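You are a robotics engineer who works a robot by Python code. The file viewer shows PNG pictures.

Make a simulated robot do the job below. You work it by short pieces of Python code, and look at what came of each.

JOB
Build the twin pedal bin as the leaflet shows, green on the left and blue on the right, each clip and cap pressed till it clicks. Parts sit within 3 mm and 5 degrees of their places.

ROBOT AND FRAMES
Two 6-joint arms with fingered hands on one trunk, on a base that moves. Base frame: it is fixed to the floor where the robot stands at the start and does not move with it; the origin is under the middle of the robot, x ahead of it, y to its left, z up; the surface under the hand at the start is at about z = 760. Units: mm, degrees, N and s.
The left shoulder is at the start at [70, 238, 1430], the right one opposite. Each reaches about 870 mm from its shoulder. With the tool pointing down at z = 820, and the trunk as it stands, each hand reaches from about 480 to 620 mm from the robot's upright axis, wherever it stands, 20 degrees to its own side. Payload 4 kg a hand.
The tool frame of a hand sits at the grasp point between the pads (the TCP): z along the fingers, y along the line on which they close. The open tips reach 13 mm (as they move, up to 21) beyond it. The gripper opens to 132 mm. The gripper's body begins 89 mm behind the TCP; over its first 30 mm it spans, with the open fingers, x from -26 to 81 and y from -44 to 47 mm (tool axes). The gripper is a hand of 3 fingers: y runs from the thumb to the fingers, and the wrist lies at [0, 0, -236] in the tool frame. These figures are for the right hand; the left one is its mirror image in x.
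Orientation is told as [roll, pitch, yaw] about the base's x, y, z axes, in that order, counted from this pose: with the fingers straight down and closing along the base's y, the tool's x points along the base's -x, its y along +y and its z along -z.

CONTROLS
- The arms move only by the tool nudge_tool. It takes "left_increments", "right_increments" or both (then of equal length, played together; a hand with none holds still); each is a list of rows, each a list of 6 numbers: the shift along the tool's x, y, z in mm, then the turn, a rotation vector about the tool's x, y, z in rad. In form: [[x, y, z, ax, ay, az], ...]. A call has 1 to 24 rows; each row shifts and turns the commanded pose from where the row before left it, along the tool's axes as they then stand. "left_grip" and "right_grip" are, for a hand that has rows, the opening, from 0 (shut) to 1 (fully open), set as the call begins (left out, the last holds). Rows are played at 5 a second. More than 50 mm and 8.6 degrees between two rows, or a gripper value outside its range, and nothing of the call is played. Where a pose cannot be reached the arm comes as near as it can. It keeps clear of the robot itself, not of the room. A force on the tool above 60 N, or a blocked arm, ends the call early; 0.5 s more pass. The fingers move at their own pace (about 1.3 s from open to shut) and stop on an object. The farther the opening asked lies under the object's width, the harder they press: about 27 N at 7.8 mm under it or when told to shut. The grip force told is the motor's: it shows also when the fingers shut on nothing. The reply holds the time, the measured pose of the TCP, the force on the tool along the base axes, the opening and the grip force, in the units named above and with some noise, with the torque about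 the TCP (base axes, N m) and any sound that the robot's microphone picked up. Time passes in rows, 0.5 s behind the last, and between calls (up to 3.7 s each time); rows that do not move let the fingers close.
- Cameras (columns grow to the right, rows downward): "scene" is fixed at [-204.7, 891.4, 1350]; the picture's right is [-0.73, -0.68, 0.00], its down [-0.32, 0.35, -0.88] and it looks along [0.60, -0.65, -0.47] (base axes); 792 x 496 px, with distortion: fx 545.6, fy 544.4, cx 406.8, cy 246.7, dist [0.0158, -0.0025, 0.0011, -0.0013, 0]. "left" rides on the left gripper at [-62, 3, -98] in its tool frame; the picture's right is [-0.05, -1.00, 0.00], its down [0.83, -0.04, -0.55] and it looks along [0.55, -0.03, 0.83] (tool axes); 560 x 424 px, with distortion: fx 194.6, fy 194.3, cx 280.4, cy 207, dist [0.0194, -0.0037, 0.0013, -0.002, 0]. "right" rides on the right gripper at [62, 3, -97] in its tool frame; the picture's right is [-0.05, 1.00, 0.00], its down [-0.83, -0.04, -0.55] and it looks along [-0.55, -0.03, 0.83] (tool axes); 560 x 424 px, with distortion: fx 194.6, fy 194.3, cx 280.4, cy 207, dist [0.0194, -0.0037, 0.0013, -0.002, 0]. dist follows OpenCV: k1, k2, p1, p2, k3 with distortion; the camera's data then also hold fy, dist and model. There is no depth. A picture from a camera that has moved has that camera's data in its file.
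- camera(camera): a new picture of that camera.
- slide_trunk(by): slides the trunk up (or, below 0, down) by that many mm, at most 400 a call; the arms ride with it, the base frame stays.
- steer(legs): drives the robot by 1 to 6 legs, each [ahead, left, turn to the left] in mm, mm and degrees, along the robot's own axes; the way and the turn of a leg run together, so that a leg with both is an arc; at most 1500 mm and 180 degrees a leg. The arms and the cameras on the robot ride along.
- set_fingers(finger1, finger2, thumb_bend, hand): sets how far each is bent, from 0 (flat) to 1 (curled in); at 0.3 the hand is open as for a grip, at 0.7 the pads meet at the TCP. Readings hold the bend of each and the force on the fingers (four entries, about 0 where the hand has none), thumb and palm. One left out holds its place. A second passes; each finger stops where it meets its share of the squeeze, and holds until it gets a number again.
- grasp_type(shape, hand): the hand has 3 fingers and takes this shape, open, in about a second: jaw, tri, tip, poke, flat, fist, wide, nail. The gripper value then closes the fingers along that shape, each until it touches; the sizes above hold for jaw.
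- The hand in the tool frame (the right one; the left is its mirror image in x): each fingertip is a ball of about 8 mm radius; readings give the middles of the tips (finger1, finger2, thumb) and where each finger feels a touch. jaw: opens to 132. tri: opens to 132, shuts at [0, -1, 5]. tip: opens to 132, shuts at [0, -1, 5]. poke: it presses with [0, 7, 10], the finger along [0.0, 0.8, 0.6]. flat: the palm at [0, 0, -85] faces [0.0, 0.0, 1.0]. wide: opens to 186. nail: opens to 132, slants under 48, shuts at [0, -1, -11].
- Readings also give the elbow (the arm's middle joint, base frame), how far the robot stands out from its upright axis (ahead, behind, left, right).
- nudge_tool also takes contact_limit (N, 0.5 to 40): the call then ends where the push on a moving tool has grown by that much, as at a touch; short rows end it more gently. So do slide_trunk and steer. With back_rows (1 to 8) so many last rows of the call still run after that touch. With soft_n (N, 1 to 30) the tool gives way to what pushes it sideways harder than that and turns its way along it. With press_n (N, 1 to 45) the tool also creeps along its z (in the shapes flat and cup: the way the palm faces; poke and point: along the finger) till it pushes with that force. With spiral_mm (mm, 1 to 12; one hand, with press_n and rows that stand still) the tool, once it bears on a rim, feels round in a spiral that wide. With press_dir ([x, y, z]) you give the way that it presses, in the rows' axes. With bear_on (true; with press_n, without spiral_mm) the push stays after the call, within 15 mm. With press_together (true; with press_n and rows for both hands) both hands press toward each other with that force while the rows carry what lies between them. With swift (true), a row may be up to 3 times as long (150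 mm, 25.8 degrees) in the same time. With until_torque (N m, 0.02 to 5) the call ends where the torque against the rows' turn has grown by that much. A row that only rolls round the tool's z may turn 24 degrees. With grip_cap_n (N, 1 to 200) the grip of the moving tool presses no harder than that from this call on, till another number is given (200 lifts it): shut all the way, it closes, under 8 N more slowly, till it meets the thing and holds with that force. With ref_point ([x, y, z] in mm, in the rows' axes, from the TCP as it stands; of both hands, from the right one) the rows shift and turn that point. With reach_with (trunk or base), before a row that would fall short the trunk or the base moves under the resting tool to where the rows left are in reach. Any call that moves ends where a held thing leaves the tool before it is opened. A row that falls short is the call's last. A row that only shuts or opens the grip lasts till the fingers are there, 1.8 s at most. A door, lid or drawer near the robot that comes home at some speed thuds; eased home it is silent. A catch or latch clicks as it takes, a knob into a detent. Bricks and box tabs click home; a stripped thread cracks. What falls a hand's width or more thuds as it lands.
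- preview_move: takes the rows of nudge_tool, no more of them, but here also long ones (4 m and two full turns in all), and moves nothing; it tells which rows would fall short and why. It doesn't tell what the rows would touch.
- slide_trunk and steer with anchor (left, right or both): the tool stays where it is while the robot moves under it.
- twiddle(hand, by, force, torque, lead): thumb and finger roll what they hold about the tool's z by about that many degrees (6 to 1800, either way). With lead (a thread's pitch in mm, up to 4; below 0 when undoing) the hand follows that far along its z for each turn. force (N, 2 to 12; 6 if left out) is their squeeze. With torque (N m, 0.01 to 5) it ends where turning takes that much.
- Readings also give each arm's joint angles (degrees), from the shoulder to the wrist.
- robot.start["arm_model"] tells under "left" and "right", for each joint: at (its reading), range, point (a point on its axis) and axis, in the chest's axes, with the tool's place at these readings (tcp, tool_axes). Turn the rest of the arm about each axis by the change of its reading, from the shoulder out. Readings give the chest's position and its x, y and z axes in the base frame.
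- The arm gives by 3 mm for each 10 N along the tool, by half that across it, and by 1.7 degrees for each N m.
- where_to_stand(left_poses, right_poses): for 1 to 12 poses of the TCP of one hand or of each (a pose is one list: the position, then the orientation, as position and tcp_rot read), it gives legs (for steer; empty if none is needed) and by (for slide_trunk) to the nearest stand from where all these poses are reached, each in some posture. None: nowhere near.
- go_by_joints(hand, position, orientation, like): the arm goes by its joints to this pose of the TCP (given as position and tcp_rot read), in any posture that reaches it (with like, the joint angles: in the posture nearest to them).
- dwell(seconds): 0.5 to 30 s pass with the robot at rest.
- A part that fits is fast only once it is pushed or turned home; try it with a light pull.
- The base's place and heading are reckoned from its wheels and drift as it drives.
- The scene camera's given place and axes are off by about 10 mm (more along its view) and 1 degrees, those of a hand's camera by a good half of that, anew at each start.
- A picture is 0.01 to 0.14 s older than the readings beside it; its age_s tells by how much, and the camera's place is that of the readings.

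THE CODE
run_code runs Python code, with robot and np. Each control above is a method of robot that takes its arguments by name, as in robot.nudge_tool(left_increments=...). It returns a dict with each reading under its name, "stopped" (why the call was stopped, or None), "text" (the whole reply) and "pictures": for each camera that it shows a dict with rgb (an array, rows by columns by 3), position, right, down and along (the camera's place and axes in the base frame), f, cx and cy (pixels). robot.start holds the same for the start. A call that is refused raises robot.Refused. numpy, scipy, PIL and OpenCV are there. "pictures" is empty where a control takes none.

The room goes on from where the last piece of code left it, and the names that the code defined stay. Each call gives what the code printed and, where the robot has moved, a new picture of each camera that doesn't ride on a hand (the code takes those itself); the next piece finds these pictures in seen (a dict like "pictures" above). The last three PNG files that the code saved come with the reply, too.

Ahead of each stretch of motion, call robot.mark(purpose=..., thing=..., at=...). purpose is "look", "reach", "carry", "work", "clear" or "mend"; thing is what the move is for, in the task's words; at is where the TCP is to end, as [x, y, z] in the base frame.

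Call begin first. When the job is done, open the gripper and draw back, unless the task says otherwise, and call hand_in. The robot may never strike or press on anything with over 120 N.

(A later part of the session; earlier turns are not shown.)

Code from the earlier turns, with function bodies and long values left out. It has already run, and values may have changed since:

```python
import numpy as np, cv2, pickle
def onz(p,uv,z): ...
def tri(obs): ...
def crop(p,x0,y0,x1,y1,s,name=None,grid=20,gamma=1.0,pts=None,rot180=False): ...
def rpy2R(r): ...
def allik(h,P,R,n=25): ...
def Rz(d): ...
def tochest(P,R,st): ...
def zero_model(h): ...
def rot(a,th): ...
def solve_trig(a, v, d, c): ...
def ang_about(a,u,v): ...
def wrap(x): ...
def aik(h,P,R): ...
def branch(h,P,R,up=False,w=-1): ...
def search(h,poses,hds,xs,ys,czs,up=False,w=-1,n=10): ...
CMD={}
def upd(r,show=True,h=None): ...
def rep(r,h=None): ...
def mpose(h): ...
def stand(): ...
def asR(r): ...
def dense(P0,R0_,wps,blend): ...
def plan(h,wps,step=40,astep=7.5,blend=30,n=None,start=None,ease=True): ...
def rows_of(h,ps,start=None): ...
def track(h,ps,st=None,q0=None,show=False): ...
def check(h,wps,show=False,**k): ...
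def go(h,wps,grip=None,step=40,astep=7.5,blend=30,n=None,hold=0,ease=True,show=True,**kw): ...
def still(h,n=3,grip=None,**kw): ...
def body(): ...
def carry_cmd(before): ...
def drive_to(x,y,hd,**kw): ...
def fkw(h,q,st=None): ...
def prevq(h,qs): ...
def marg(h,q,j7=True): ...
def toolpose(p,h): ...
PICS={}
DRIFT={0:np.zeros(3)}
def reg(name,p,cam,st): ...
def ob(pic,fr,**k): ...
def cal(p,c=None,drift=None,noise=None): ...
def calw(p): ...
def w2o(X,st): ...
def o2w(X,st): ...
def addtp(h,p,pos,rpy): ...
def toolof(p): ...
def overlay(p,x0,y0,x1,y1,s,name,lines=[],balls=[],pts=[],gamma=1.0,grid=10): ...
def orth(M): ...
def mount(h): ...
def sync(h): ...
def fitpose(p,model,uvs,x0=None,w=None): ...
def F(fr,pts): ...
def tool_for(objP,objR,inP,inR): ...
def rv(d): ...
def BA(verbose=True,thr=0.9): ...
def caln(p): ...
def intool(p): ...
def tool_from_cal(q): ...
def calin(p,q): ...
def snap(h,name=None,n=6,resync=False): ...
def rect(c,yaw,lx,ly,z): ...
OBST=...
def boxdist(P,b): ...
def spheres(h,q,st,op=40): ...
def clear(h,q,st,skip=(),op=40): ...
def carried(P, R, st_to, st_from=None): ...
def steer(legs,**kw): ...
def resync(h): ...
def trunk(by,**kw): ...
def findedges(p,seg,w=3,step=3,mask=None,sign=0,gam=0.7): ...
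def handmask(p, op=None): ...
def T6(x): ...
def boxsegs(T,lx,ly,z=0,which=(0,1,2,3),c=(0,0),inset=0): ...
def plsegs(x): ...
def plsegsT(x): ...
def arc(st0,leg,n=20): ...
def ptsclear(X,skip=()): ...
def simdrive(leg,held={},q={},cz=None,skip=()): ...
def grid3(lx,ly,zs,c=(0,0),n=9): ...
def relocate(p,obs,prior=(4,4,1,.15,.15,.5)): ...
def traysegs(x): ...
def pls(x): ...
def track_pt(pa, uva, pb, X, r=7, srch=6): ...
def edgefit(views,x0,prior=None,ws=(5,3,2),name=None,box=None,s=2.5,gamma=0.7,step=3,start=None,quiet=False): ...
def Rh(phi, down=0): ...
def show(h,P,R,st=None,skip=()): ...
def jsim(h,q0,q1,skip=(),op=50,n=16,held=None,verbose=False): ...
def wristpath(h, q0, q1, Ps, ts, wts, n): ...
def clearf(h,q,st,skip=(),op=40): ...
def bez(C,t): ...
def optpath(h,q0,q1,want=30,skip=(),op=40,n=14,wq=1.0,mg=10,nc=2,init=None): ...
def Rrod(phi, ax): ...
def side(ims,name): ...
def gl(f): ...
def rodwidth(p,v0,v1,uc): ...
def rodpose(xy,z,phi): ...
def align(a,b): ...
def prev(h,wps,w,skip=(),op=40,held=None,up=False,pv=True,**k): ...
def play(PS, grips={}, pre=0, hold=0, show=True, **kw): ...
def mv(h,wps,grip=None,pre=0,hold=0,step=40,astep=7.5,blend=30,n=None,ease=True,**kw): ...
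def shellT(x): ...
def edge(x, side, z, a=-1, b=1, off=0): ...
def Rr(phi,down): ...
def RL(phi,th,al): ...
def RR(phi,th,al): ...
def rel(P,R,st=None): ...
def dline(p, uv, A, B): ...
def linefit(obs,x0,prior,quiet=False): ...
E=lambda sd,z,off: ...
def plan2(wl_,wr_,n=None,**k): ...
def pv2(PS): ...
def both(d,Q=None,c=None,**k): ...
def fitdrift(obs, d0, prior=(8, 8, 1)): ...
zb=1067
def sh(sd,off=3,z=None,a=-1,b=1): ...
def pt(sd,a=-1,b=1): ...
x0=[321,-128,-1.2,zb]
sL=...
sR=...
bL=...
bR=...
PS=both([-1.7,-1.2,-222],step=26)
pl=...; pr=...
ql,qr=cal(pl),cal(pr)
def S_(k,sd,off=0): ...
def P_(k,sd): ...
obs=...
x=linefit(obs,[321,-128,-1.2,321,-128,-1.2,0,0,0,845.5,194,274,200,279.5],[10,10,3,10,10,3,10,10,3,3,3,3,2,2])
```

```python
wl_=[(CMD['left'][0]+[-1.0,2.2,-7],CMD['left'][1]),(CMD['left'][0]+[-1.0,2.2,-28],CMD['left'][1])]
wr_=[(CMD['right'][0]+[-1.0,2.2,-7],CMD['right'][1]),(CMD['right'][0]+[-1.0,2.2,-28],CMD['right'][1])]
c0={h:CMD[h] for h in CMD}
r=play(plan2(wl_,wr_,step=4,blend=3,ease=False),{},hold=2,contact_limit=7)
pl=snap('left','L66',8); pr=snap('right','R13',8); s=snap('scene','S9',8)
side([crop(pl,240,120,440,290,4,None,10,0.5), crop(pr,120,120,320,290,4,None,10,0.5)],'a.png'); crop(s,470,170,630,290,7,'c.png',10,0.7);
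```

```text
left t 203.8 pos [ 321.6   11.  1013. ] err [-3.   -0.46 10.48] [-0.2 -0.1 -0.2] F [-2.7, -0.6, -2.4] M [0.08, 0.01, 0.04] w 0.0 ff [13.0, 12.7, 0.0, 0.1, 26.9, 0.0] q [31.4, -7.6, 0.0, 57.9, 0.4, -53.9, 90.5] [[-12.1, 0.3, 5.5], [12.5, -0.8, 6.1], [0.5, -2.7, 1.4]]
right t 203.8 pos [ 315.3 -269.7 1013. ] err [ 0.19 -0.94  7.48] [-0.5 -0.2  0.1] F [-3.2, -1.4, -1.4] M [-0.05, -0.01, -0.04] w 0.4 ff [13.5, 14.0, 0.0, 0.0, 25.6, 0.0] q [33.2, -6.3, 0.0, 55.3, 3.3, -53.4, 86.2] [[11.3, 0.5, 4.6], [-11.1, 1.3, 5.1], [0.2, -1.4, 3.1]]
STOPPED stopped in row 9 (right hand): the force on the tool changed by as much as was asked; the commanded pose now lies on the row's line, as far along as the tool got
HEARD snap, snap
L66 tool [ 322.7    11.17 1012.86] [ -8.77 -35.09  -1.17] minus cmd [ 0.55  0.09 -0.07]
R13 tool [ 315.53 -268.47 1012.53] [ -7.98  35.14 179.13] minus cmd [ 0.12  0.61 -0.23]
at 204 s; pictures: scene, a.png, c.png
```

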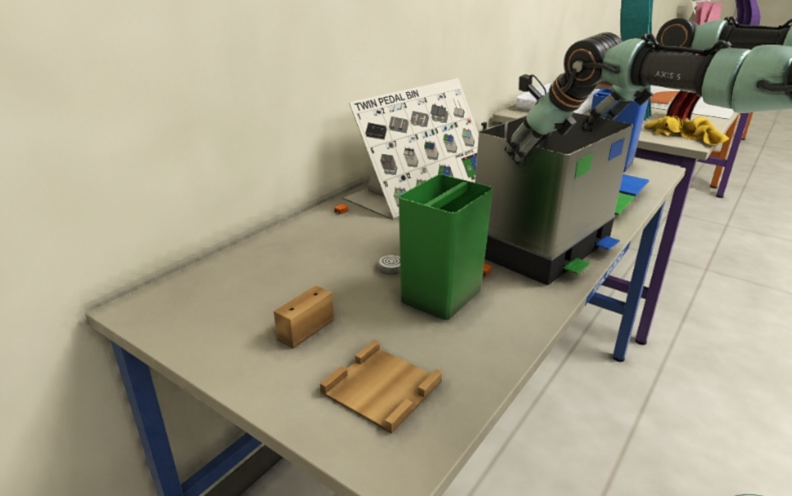

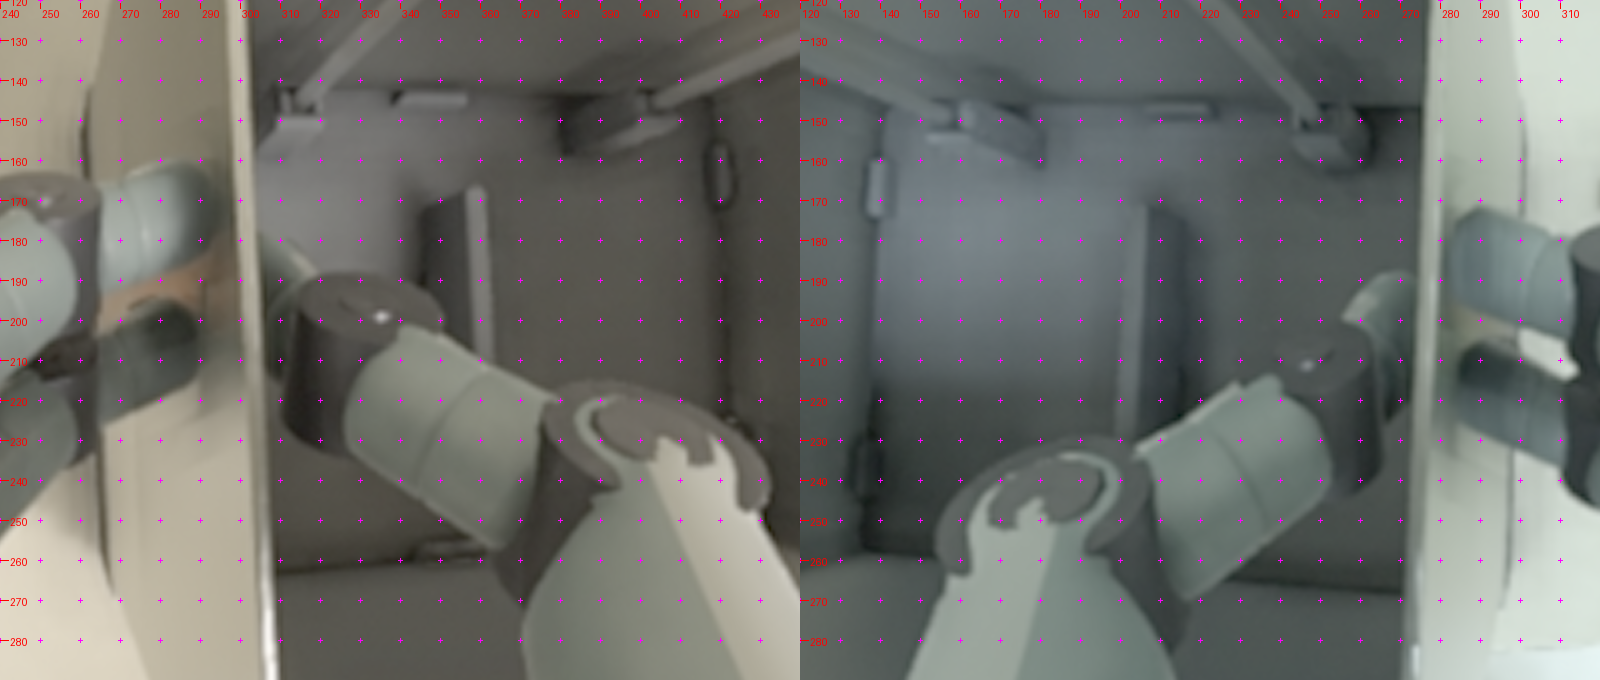

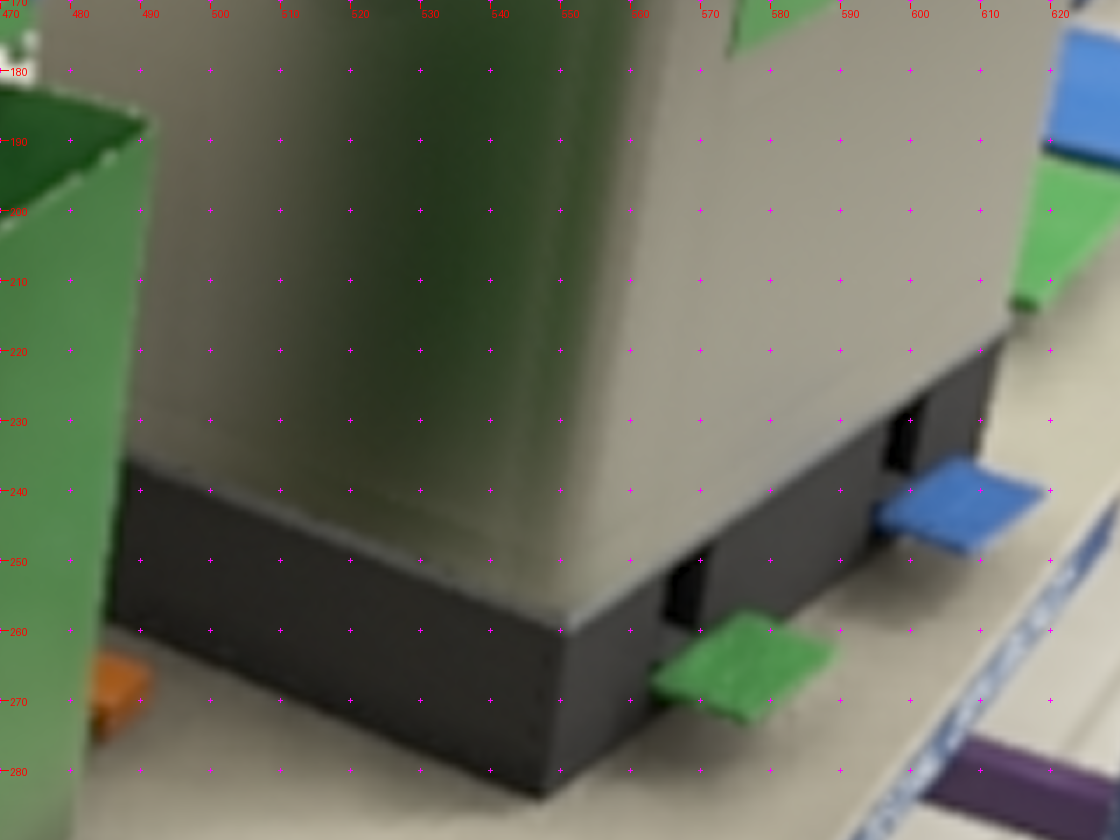

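```python
print([l for l in r['text'].split('\n') if 'heard' in l])
robot.mark(purpose='work',thing='steel shell: light pull to check its seat',at=(CMD['left'][0]+[0,0,4]).round().tolist())
r=play(both([-1.5,0,5],n=2,ease=False),{},hold=2)
s=snap('scene','S10',8)
side([crop(PICS[k],520,225,600,290,9,None,10,0.7) for k in ('S9','S10')],'c.png')
```

```text
['heard: snap, snap']
left t 204.7 pos [ 323.3   10.9 1013. ] err [ 2.65 -0.19 -4.93] [-0.   0.2  0. ] F [-1.41, -1.22, -8.3] M [0.06, 0.05, 0.08] w 0.0 ff [12.7, 11.7, 0.1, 0.1, 25.5, 0.0] q [30.6, -7.8, 0.0, 59.8, 0.1, -55.1, 90.6] [[-12.2, 0.1, 6.4], [11.7, 0.7, 5.8], [-0.2, -3.0, 2.2]]
right t 204.7 pos [ 314.6 -269.5 1012.4] err [ 0.68 -0.41 -5.37] [-0.   0.2  0.2] F [-0.98, -1.4, -10.85] M [-0.07, 0.02, -0.06] w 0.2 ff [12.9, 12.6, 0.0, 0.1, 24.3, 0.0] q [32.3, -6.4, 0.0, 57.4, 3.1, -54.7, 86.3] [[12.1, 0.7, 5.2], [-10.8, 1.3, 5.2], [0.1, -1.7, 3.1]]
at 205 s; pictures: scene, c.png
```

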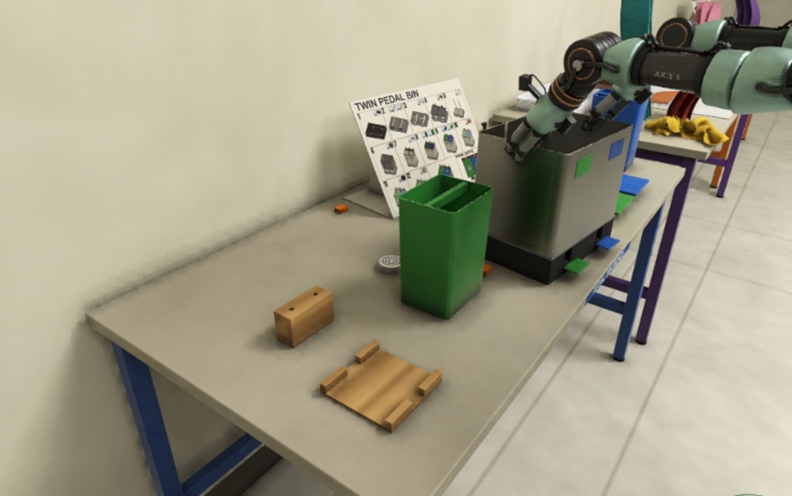

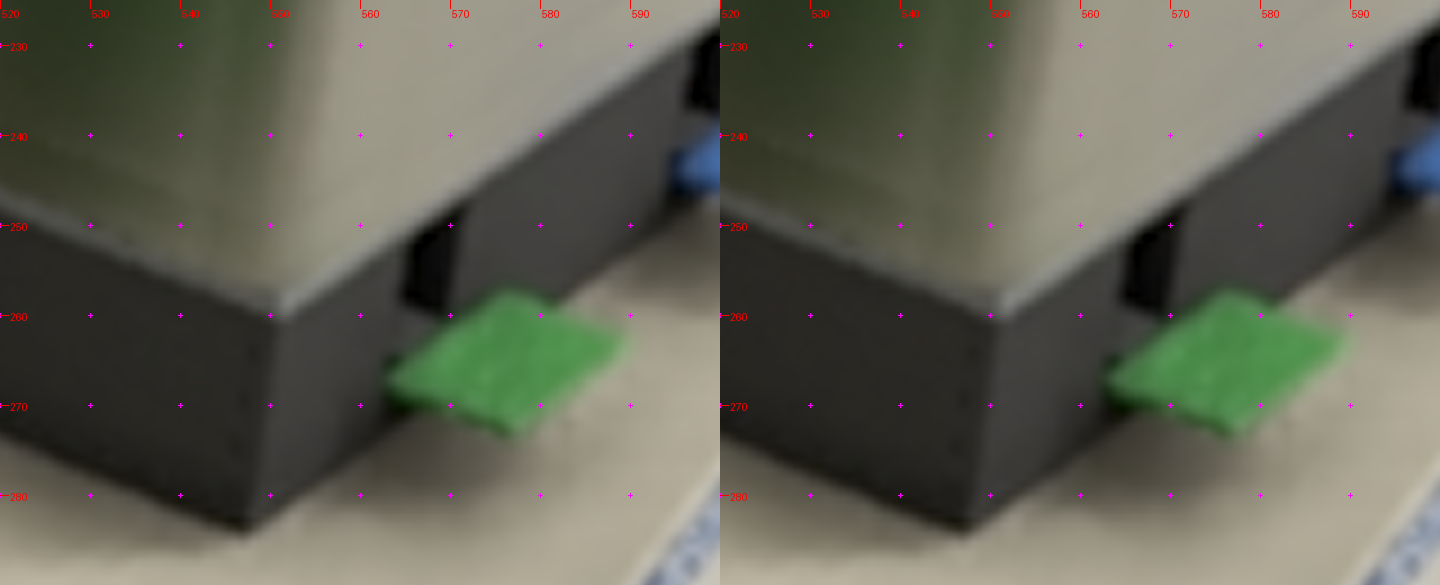

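```python
pr=snap('right','R14',10)
crop(PICS['R6'],165,0,320,115,8,'a.png',10,0.5); crop(PICS['L59'],195,0,360,115,8,'b.png',10,0.5); crop(pr,360,0,560,170,6,'c.png',10,0.5);
```

```text
R14 tool [ 316.03 -268.95 1012.4 ] [ -7.93  34.83 179.13] minus cmd [ 2.11  0.14 -5.37]
at 205 s; pictures: a.png, b.png, c.png
```

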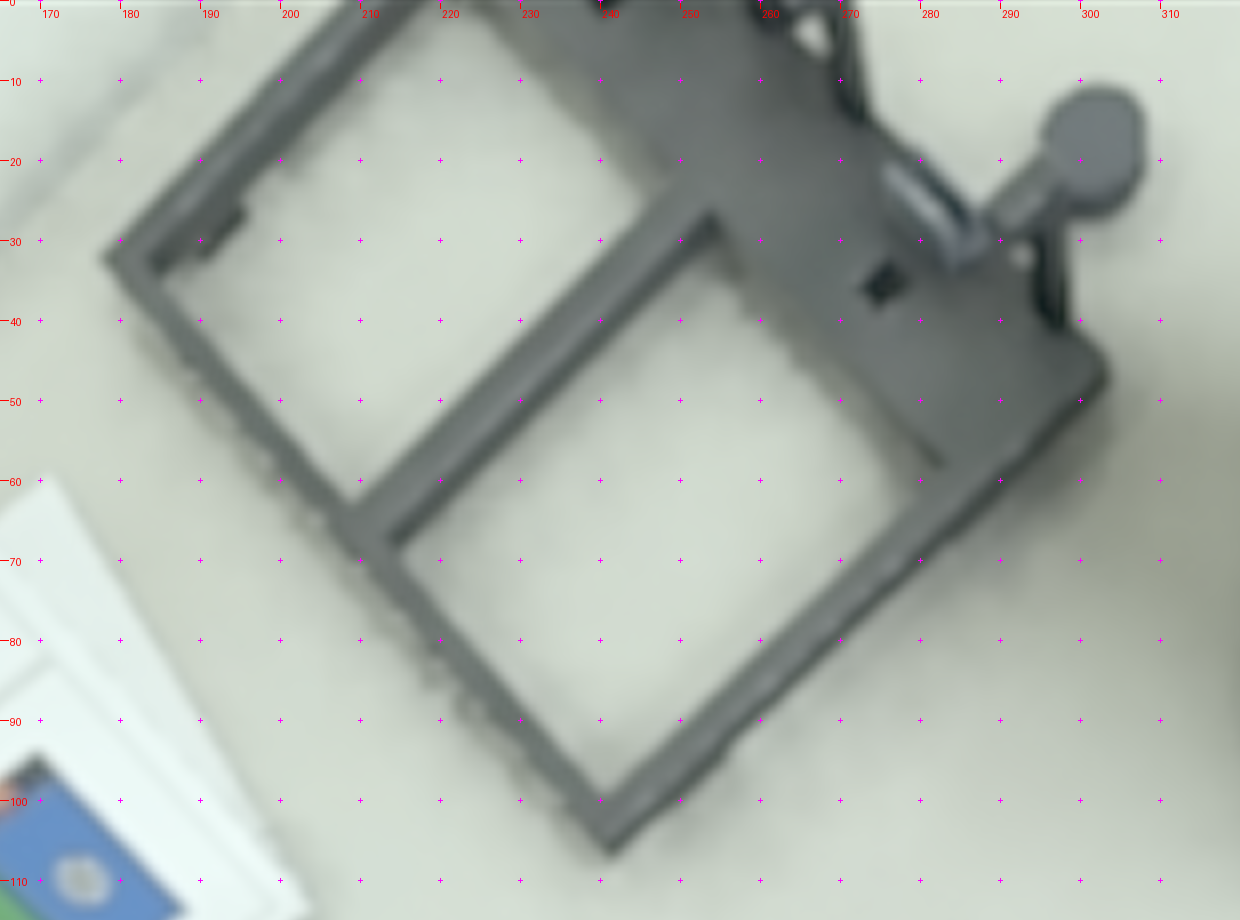

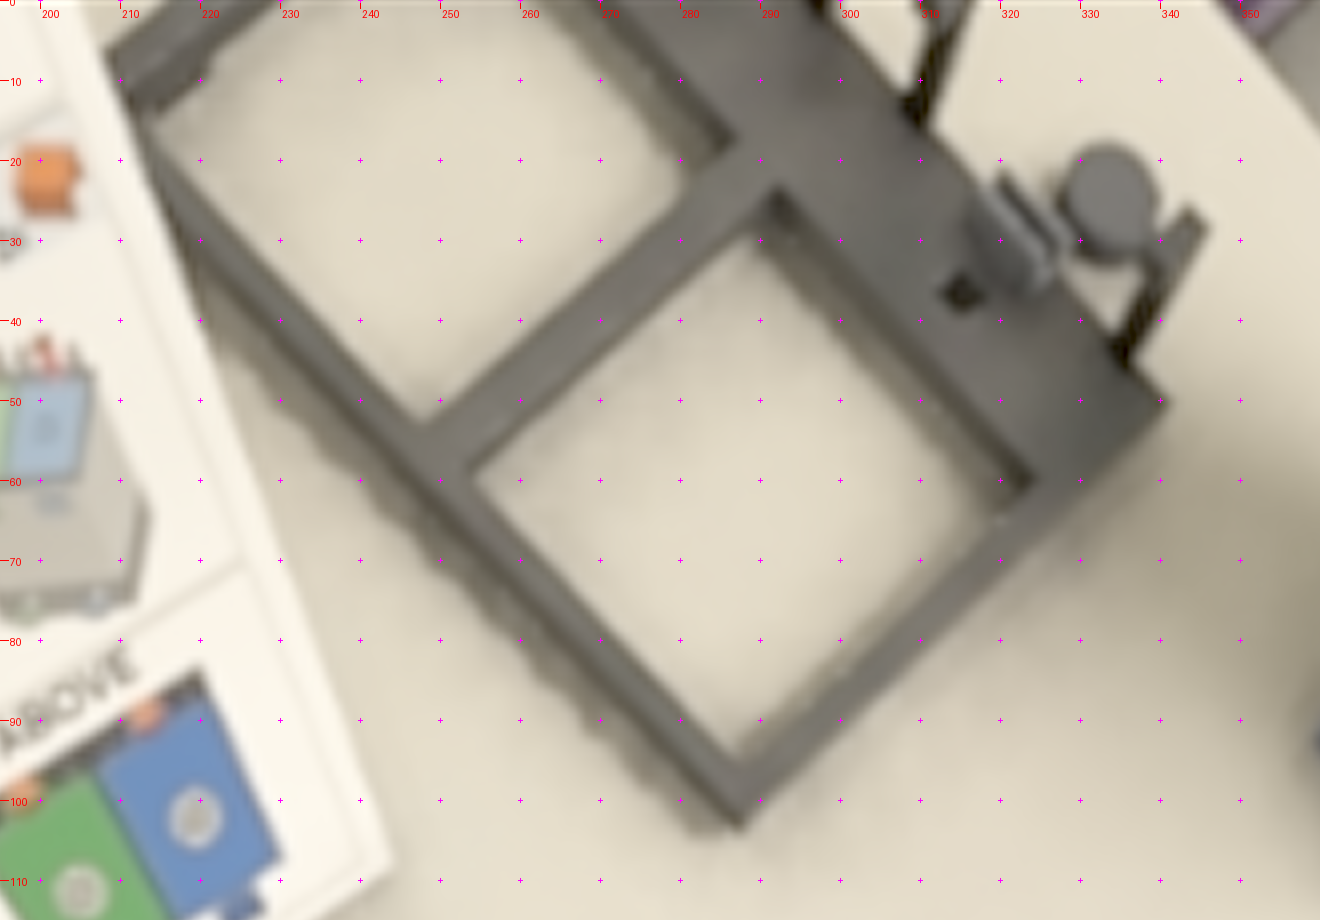

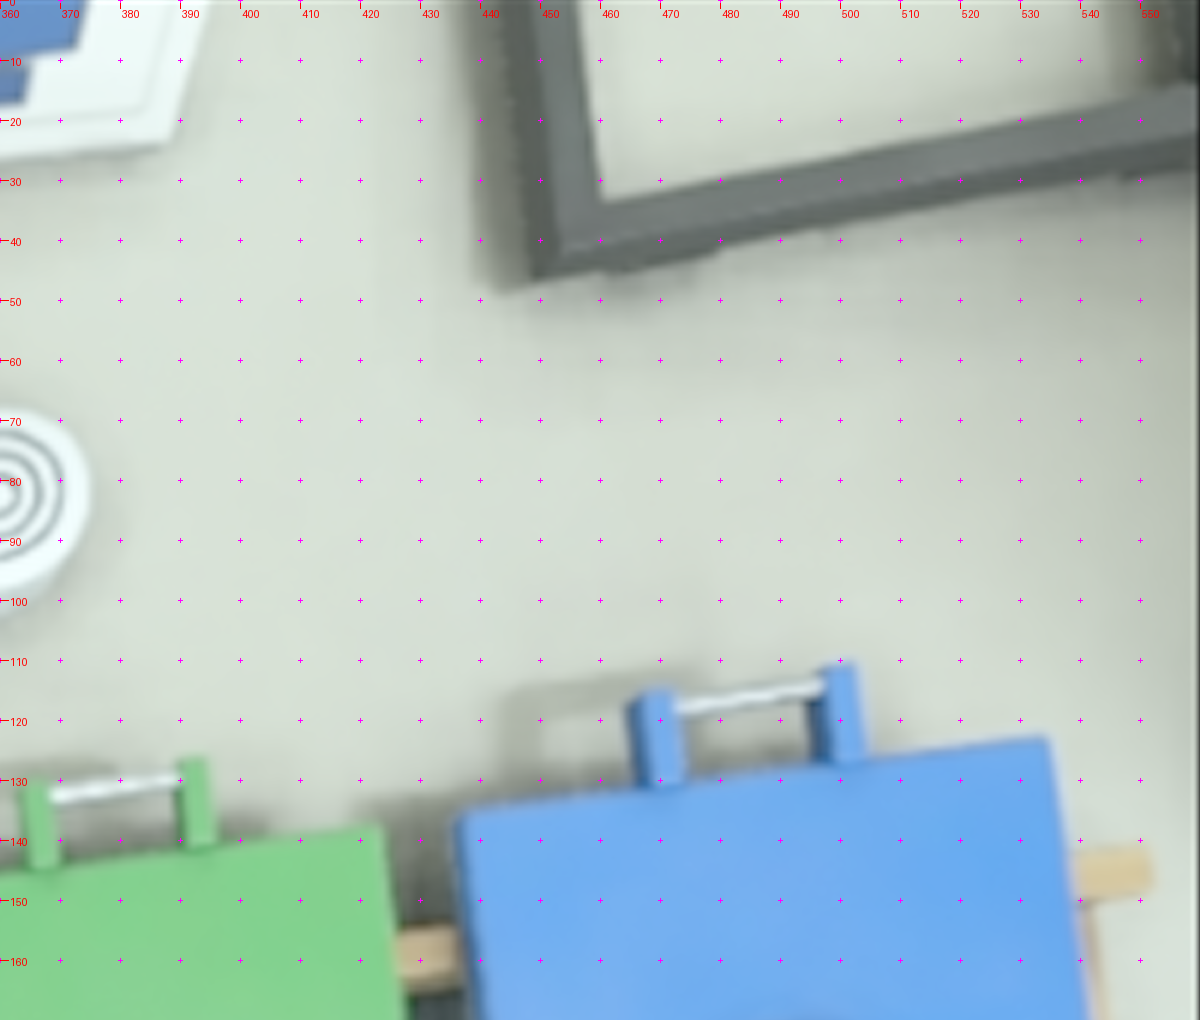

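```python
DRIFT[6]=fitdrift([(PICS['L64'],'capL',(196.3,152.3)),(PICS['R11'],'capL',(171,153.3)),(PICS['R11'],'capR',(338,137.7)),(PICS['R11'],'disc',(259.5,149.7)),(PICS['R14'],'capR',(358.5,82.5))],DRIFT[5])
w6,w59,w14=calw(PICS['R6']),calw(PICS['L59']),calw(PICS['R14']); sc=cal(PICS['S7'])
print('FR',tri([(w6,(241,103.5)),(w59,(288,101.5)),(w14,(453,42))]))
print('FR inner',tri([(w6,(240.7,98.7)),(w59,(287,93.5)),(w14,(460.3,33.2))]))
print('RR',tri([(w6,(303,45.5)),(w59,(341.3,50))]))
print('hole',tri([(w6,(275.3,35.5)),(w59,(315,36.7))]))
print('bar rear',tri([(w6,(254,26)),(w59,(292.3,23))]))
crop(PICS['S1'],470,110,570,180,13,'a.png',10,0.5); crop(PICS['R11'],370,0,520,140,8,'b.png',10,0.5);
```

```text
drift [-3.34  2.09  0.57] [-0.3, -0.4, 0.6, 0.5, 0.3, 0.6, -0.1, 0.2, -0.2, -0.3]
FR (array([ 592.44, -504.86,  781.47]), [1.9, 1.3, 1.3])
FR inner (array([ 605.29, -512.91,  782.99]), [0.7, 0.5, 1.9])
RR (array([ 613.4 , -704.07,  787.71]), [0.6, 0.6])
hole (array([ 677.95, -665.34,  787.2 ]), [1.2, 1.1])
bar rear (array([ 735.87, -637.47,  785.18]), [1.3, 1.3])
at 205 s; pictures: a.png, b.png
```

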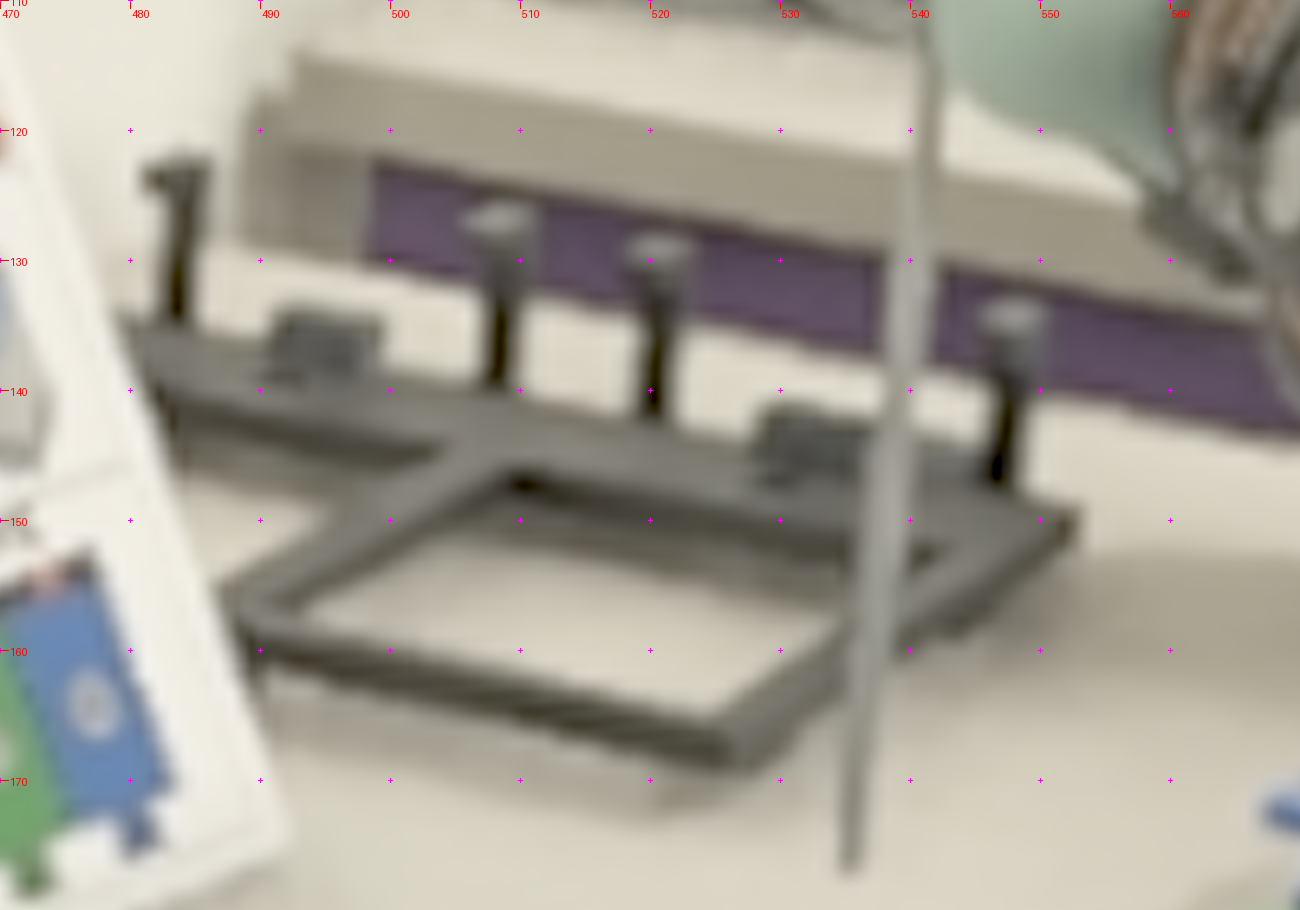

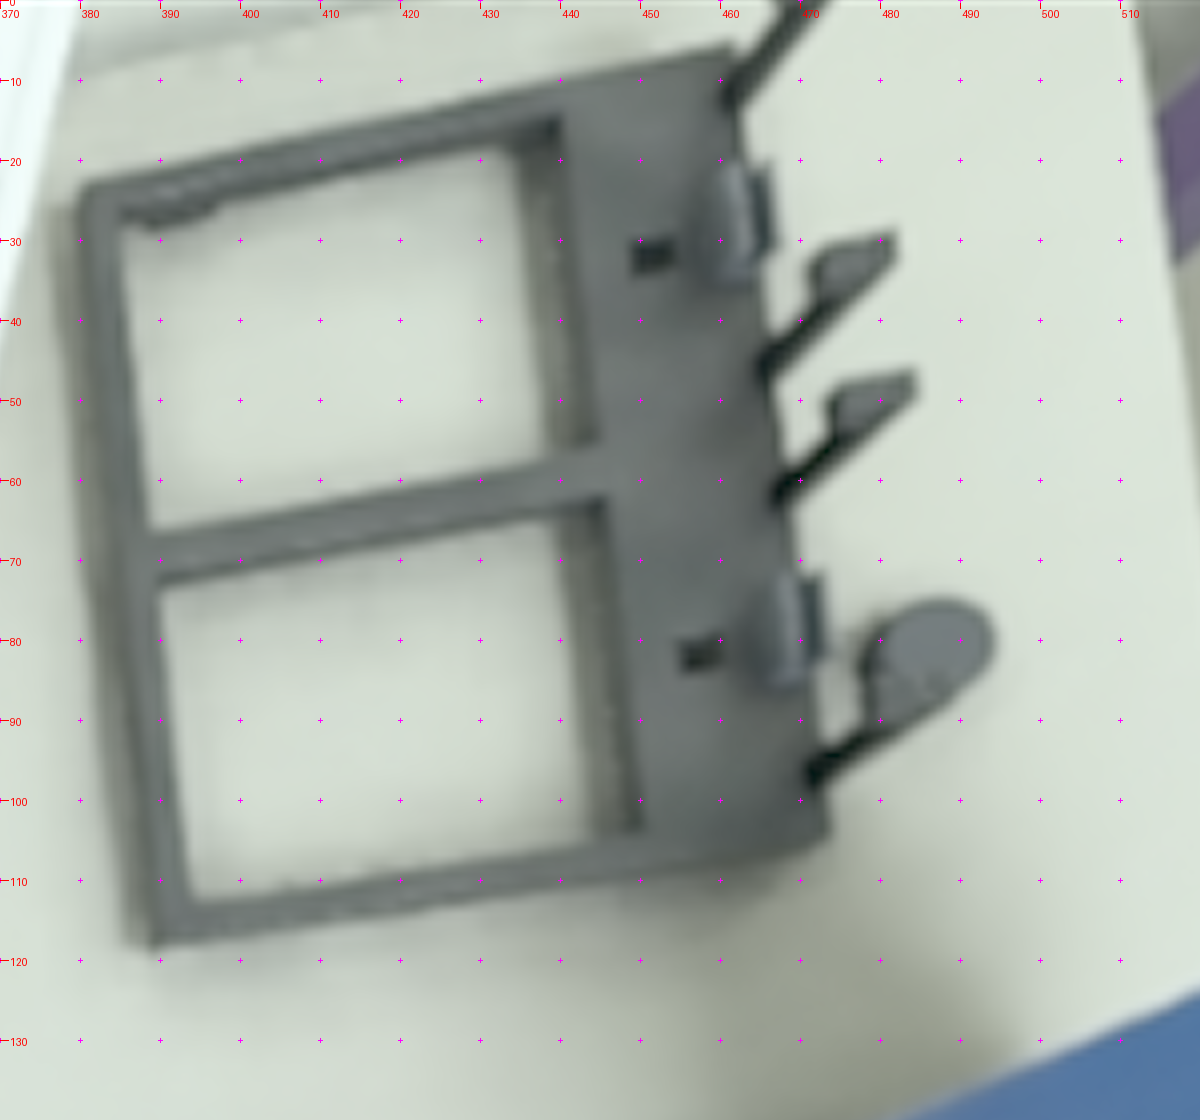

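```python
w11=calw(PICS['R11']); zt=783.5
names=dict(FL=(381.5,23),FR=(390.5,117.3),RR=(473.7,104.3),RL=(461.7,5.3),oLfl=(385,25.5),oLrl=(440,14),oLrr=(444.8,55.5),oLfr=(388.8,66.3),oRfl=(389.5,71.3),oRrl=(445.8,62),oRrr=(450.3,104),oRfr=(394,112.7),hL=(451.7,32),hR=(457.5,81.7))
X={k:onz(w11,[v],zt) for k,v in names.items()}
c=np.mean([X[k] for k in ('FL','FR','RR','RL')],0); d=(X['RL']+X['RR']-X['FL']-X['FR']); e=(X['FL']+X['RL']-X['FR']-X['RR']); yaw=(np.degrees(np.arctan2(d[1],d[0]))+np.degrees(np.arctan2(e[1],e[0]))-90)/2
print(c,yaw)
for k in X: print(k,((X[k]-c)@Rz(yaw)).round(1))
FRc,FRy=c.copy(),yaw
s1=cal(PICS['S1'])
for nm,a,b in [('post2 top',(477,33),(508.5,126.5)),('post3 top',(479.5,50),(520.7,129.2))]:
    Y,e=tri([(w11,a),(s1,b)]); print(nm,((Y-c)@Rz(yaw)).round(1),e)
print('disc2',onz(w11,[(487.5,80.5)],770),onz(w59,[(333.3,24.5)],770),onz(w6,[(302,17.5)],770))
for k,uv in [('bbFL',(361,93)),('bbFR',(390.7,123.5))]: print(k,onz(w59,[uv],760))
```

```text
[ 742.96 -590.72  783.5 ] -83.00632359867406
FL [-102.4  137.8    0. ]
FR [-104.7 -138.7    0. ]
RR [ 103.5 -137.5    0. ]
RL [103.6 138.4   0. ]
oLfl [-93.8 128.3   0. ]
oLrl [ 48.9 127.2   0. ]
oLrr [48.9  9.2  0. ]
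oLfr [-95.1   8.5   0. ]
oRfl [-94.6  -6.3   0. ]
oRrl [49.5 -9.3  0. ]
oRrr [  48.6 -127.     0. ]
oRfr [ -94.3 -127.     0. ]
hL [72.1 70.5  0. ]
hR [ 72.  -69.1   0. ]
post2 top [88.3 18.1 52.1] [1.2, 0.8]
post3 top [ 90.4 -25.   50.5] [0.8, 0.6]
disc2 [ 689.8  -751.78  770.  ] [ 683.53 -744.58  770.  ] [ 688.74 -748.3   770.  ]
bbFL [ 498.56 -703.54  760.  ]
bbFR [ 379.19 -724.75  760.  ]
at 205 s; pictures: none, as the robot has not moved
```

```python
OBST['bin']=((319.3,-124),-0.7,202,282,760,1036); OBST['frame']=((743,-591),-83,206,280,760,786); OBST['posts']=((754.5,-685),-83,22,250,760,838)
OBST['bbucket']=((452,-781),10,125,140,760,978)
gp=FRc+Rz(FRy)@[26,0,0]; gp[2]=777; gq=np.array([319.3,-124,1041])+Rz(-0.7)@[26,0,0]
def standfor(P,relxy,hd): return tuple((np.array(P)[:2]-(Rz(hd)@[*relxy,0])[:2]))+(hd,)
for yawo in (180,0):
    print('tool yaw at place',yawo)
    for hd in (-10,0,15):
      for relxy in [(560,-200),(520,-300),(450,-400)]:
        s_=standfor(gp,relxy,hd); out=[]
        for cz,z in [(1340,777),(1340,900),(1493,1085)]:
            qq=branch('right',*tochest(np.r_[gp[:2],z],rpy2R([0,0,FRy+yawo]),s_+(cz,)),False,-1); out.append((round(marg('right',qq)),None if qq is None else round(qq[6])))
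        print('  pick',np.round(s_),relxy,out)
    for hd in (0,20,35):
      for relxy in [(600,-200),(560,-300),(500,-400)]:
        s_=standfor(gq,relxy,hd); out=[]
        for cz,z in [(1493,1085),(1493,1041)]:
            qq=branch('right',*tochest(np.r_[gq[:2],z],rpy2R([0,0,yawo]),s_+(cz,)),False,-1); out.append((round(marg('right',qq)),None if qq is None else round(qq[6])))
        print('  place',np.round(s_),relxy,out)
```

```text
tool yaw at place 180
  pick [ 229. -322.  -10.] (560, -200) [(7, 165), (8, 164), (3, 164)]
  pick [ 286. -231.  -10.] (520, -300) [(12, 160), (5, 163), (0, 163)]
  pick [ 372. -144.  -10.] (450, -400) [(13, 159), (4, 168), (2, 170)]
  pick [ 186. -417.    0.] (560, -200) [(-3, 175), (-2, 174), (-2, 174)]
  pick [ 226. -317.    0.] (520, -300) [(2, 170), (-1, 173), (-1, 173)]
  pick [ 296. -217.    0.] (450, -400) [(3, 169), (-6, 178), (-8, -180)]
  pick [ 153. -568.   15.] (560, -200) [(2, -170), (1, -171), (1, -171)]
  pick [ 166. -461.   15.] (520, -300) [(-3, -175), (0, -172), (0, -172)]
  pick [ 208. -347.   15.] (450, -400) [(-4, -176), (5, -167), (6, -165)]
  place [-255.   76.    0.] (600, -200) [(8, 92), (16, 92)]
  place [-215.  176.    0.] (560, -300) [(4, 88), (11, 88)]
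  place [-155.  276.    0.] (500, -400) [(5, 90), (11, 88)]
  place [-287. -142.   20.] (600, -200) [(8, 112), (16, 112)]
  place [-284.  -34.   20.] (560, -300) [(4, 108), (11, 108)]
  place [-261.   81.   20.] (500, -400) [(5, 110), (11, 108)]
  place [-261. -305.   35.] (600, -200) [(8, 127), (16, 127)]
  place [-286. -200.   35.] (560, -300) [(4, 123), (11, 123)]
  place [-294.  -83.   35.] (500, -400) [(5, 125), (11, 123)]
tool yaw at place 0
  pick [ 229. -322.  -10.] (560, -200) [(16, -15), (8, -16), (3, -16)]
  pick [ 286. -231.  -10.] (520, -300) [(27, -20), (5, -17), (0, -17)]
  pick [ 372. -144.  -10.] (450, -400) [(27, -21), (10, -12), (6, -10)]
  pick [ 186. -417.    0.] (560, -200) [(16, -5), (8, -6), (3, -6)]
  pick [ 226. -317.    0.] (520, -300) [(27, -10), (5, -7), (0, -7)]
  pick [ 296. -217.    0.] (450, -400) [(27, -11), (10, -2), (6, 0)]
  pick [ 153. -568.   15.] (560, -200) [(16, 10), (8, 9), (3, 9)]
  pick [ 166. -461.   15.] (520, -300) [(27, 5), (5, 8), (0, 8)]
  pick [ 208. -347.   15.] (450, -400) [(27, 4), (10, 13), (6, 15)]
  place [-255.   76.    0.] (600, -200) [(8, -88), (16, -88)]
  place [-215.  176.    0.] (560, -300) [(4, -92), (11, -92)]
  place [-155.  276.    0.] (500, -400) [(5, -90), (11, -92)]
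  place [-287. -142.   20.] (600, -200) [(8, -68), (16, -68)]
  place [-284.  -34.   20.] (560, -300) [(4, -72), (11, -72)]
  place [-261.   81.   20.] (500, -400) [(5, -70), (11, -72)]
  place [-261. -305.   35.] (600, -200) [(8, -53), (16, -53)]
  place [-286. -200.   35.] (560, -300) [(4, -57), (11, -57)]
  place [-294.  -83.   35.] (500, -400) [(5, -55), (11, -57)]
at 205 s; pictures: none, as the robot has not moved
```

```python
robot.mark(purpose='clear',thing='steel shell',at=(CMD['left'][0]+[0,0,85]).round().tolist())
r=play(both([0,0,85],step=32),{'left':44,'right':44},pre=1,hold=1)
pl=snap('left','L67',8); pr=snap('right','R15',8); s=snap('scene','S11',8)
crop(pl,250,60,510,330,4.6,'a.png',10,0.6); crop(pr,50,60,310,330,4.6,'b.png',10,0.6); crop(s,470,95,640,175,7,'c.png',10,0.6);
```

```text
left t 208.9 pos [ 321.4   12.3 1101.7] err [ 0.75  1.21 -1.23] [-0.  -0.1  0.1] F [-0.5, -0.1, -0.1] M [0.0, -0.01, -0.02] w 44.9 ff [0.0, 0.0, 0.1, 0.1, 0.0, 0.0] q [31.7, -8.7, 0.0, 73.5, -0.9, -69.8, 91.0] 
right t 208.9 pos [ 317.  -269.5 1103.4] err [ 3.08 -0.41  0.63] [-0.  -0.1 -0. ] F [0.8, -0.1, 0.5] M [0.01, 0.04, -0.01] w 43.7 ff [0.0, 0.0, 0.1, 0.0, 0.1, 0.0] q [33.7, -7.4, 0.0, 70.7, 1.8, -69.3, 87.6] 
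L67 tool [ 322.5    13.52 1101.08] [ -8.86 -35.09  -1.1 ] minus cmd [ 1.85  2.44 -1.85]
R15 tool [ 316.35 -267.74 1101.7 ] [ -7.87  35.06 179.28] minus cmd [ 2.44  1.34 -1.07]
at 209 s; pictures: scene, a.png, b.png, c.png
```

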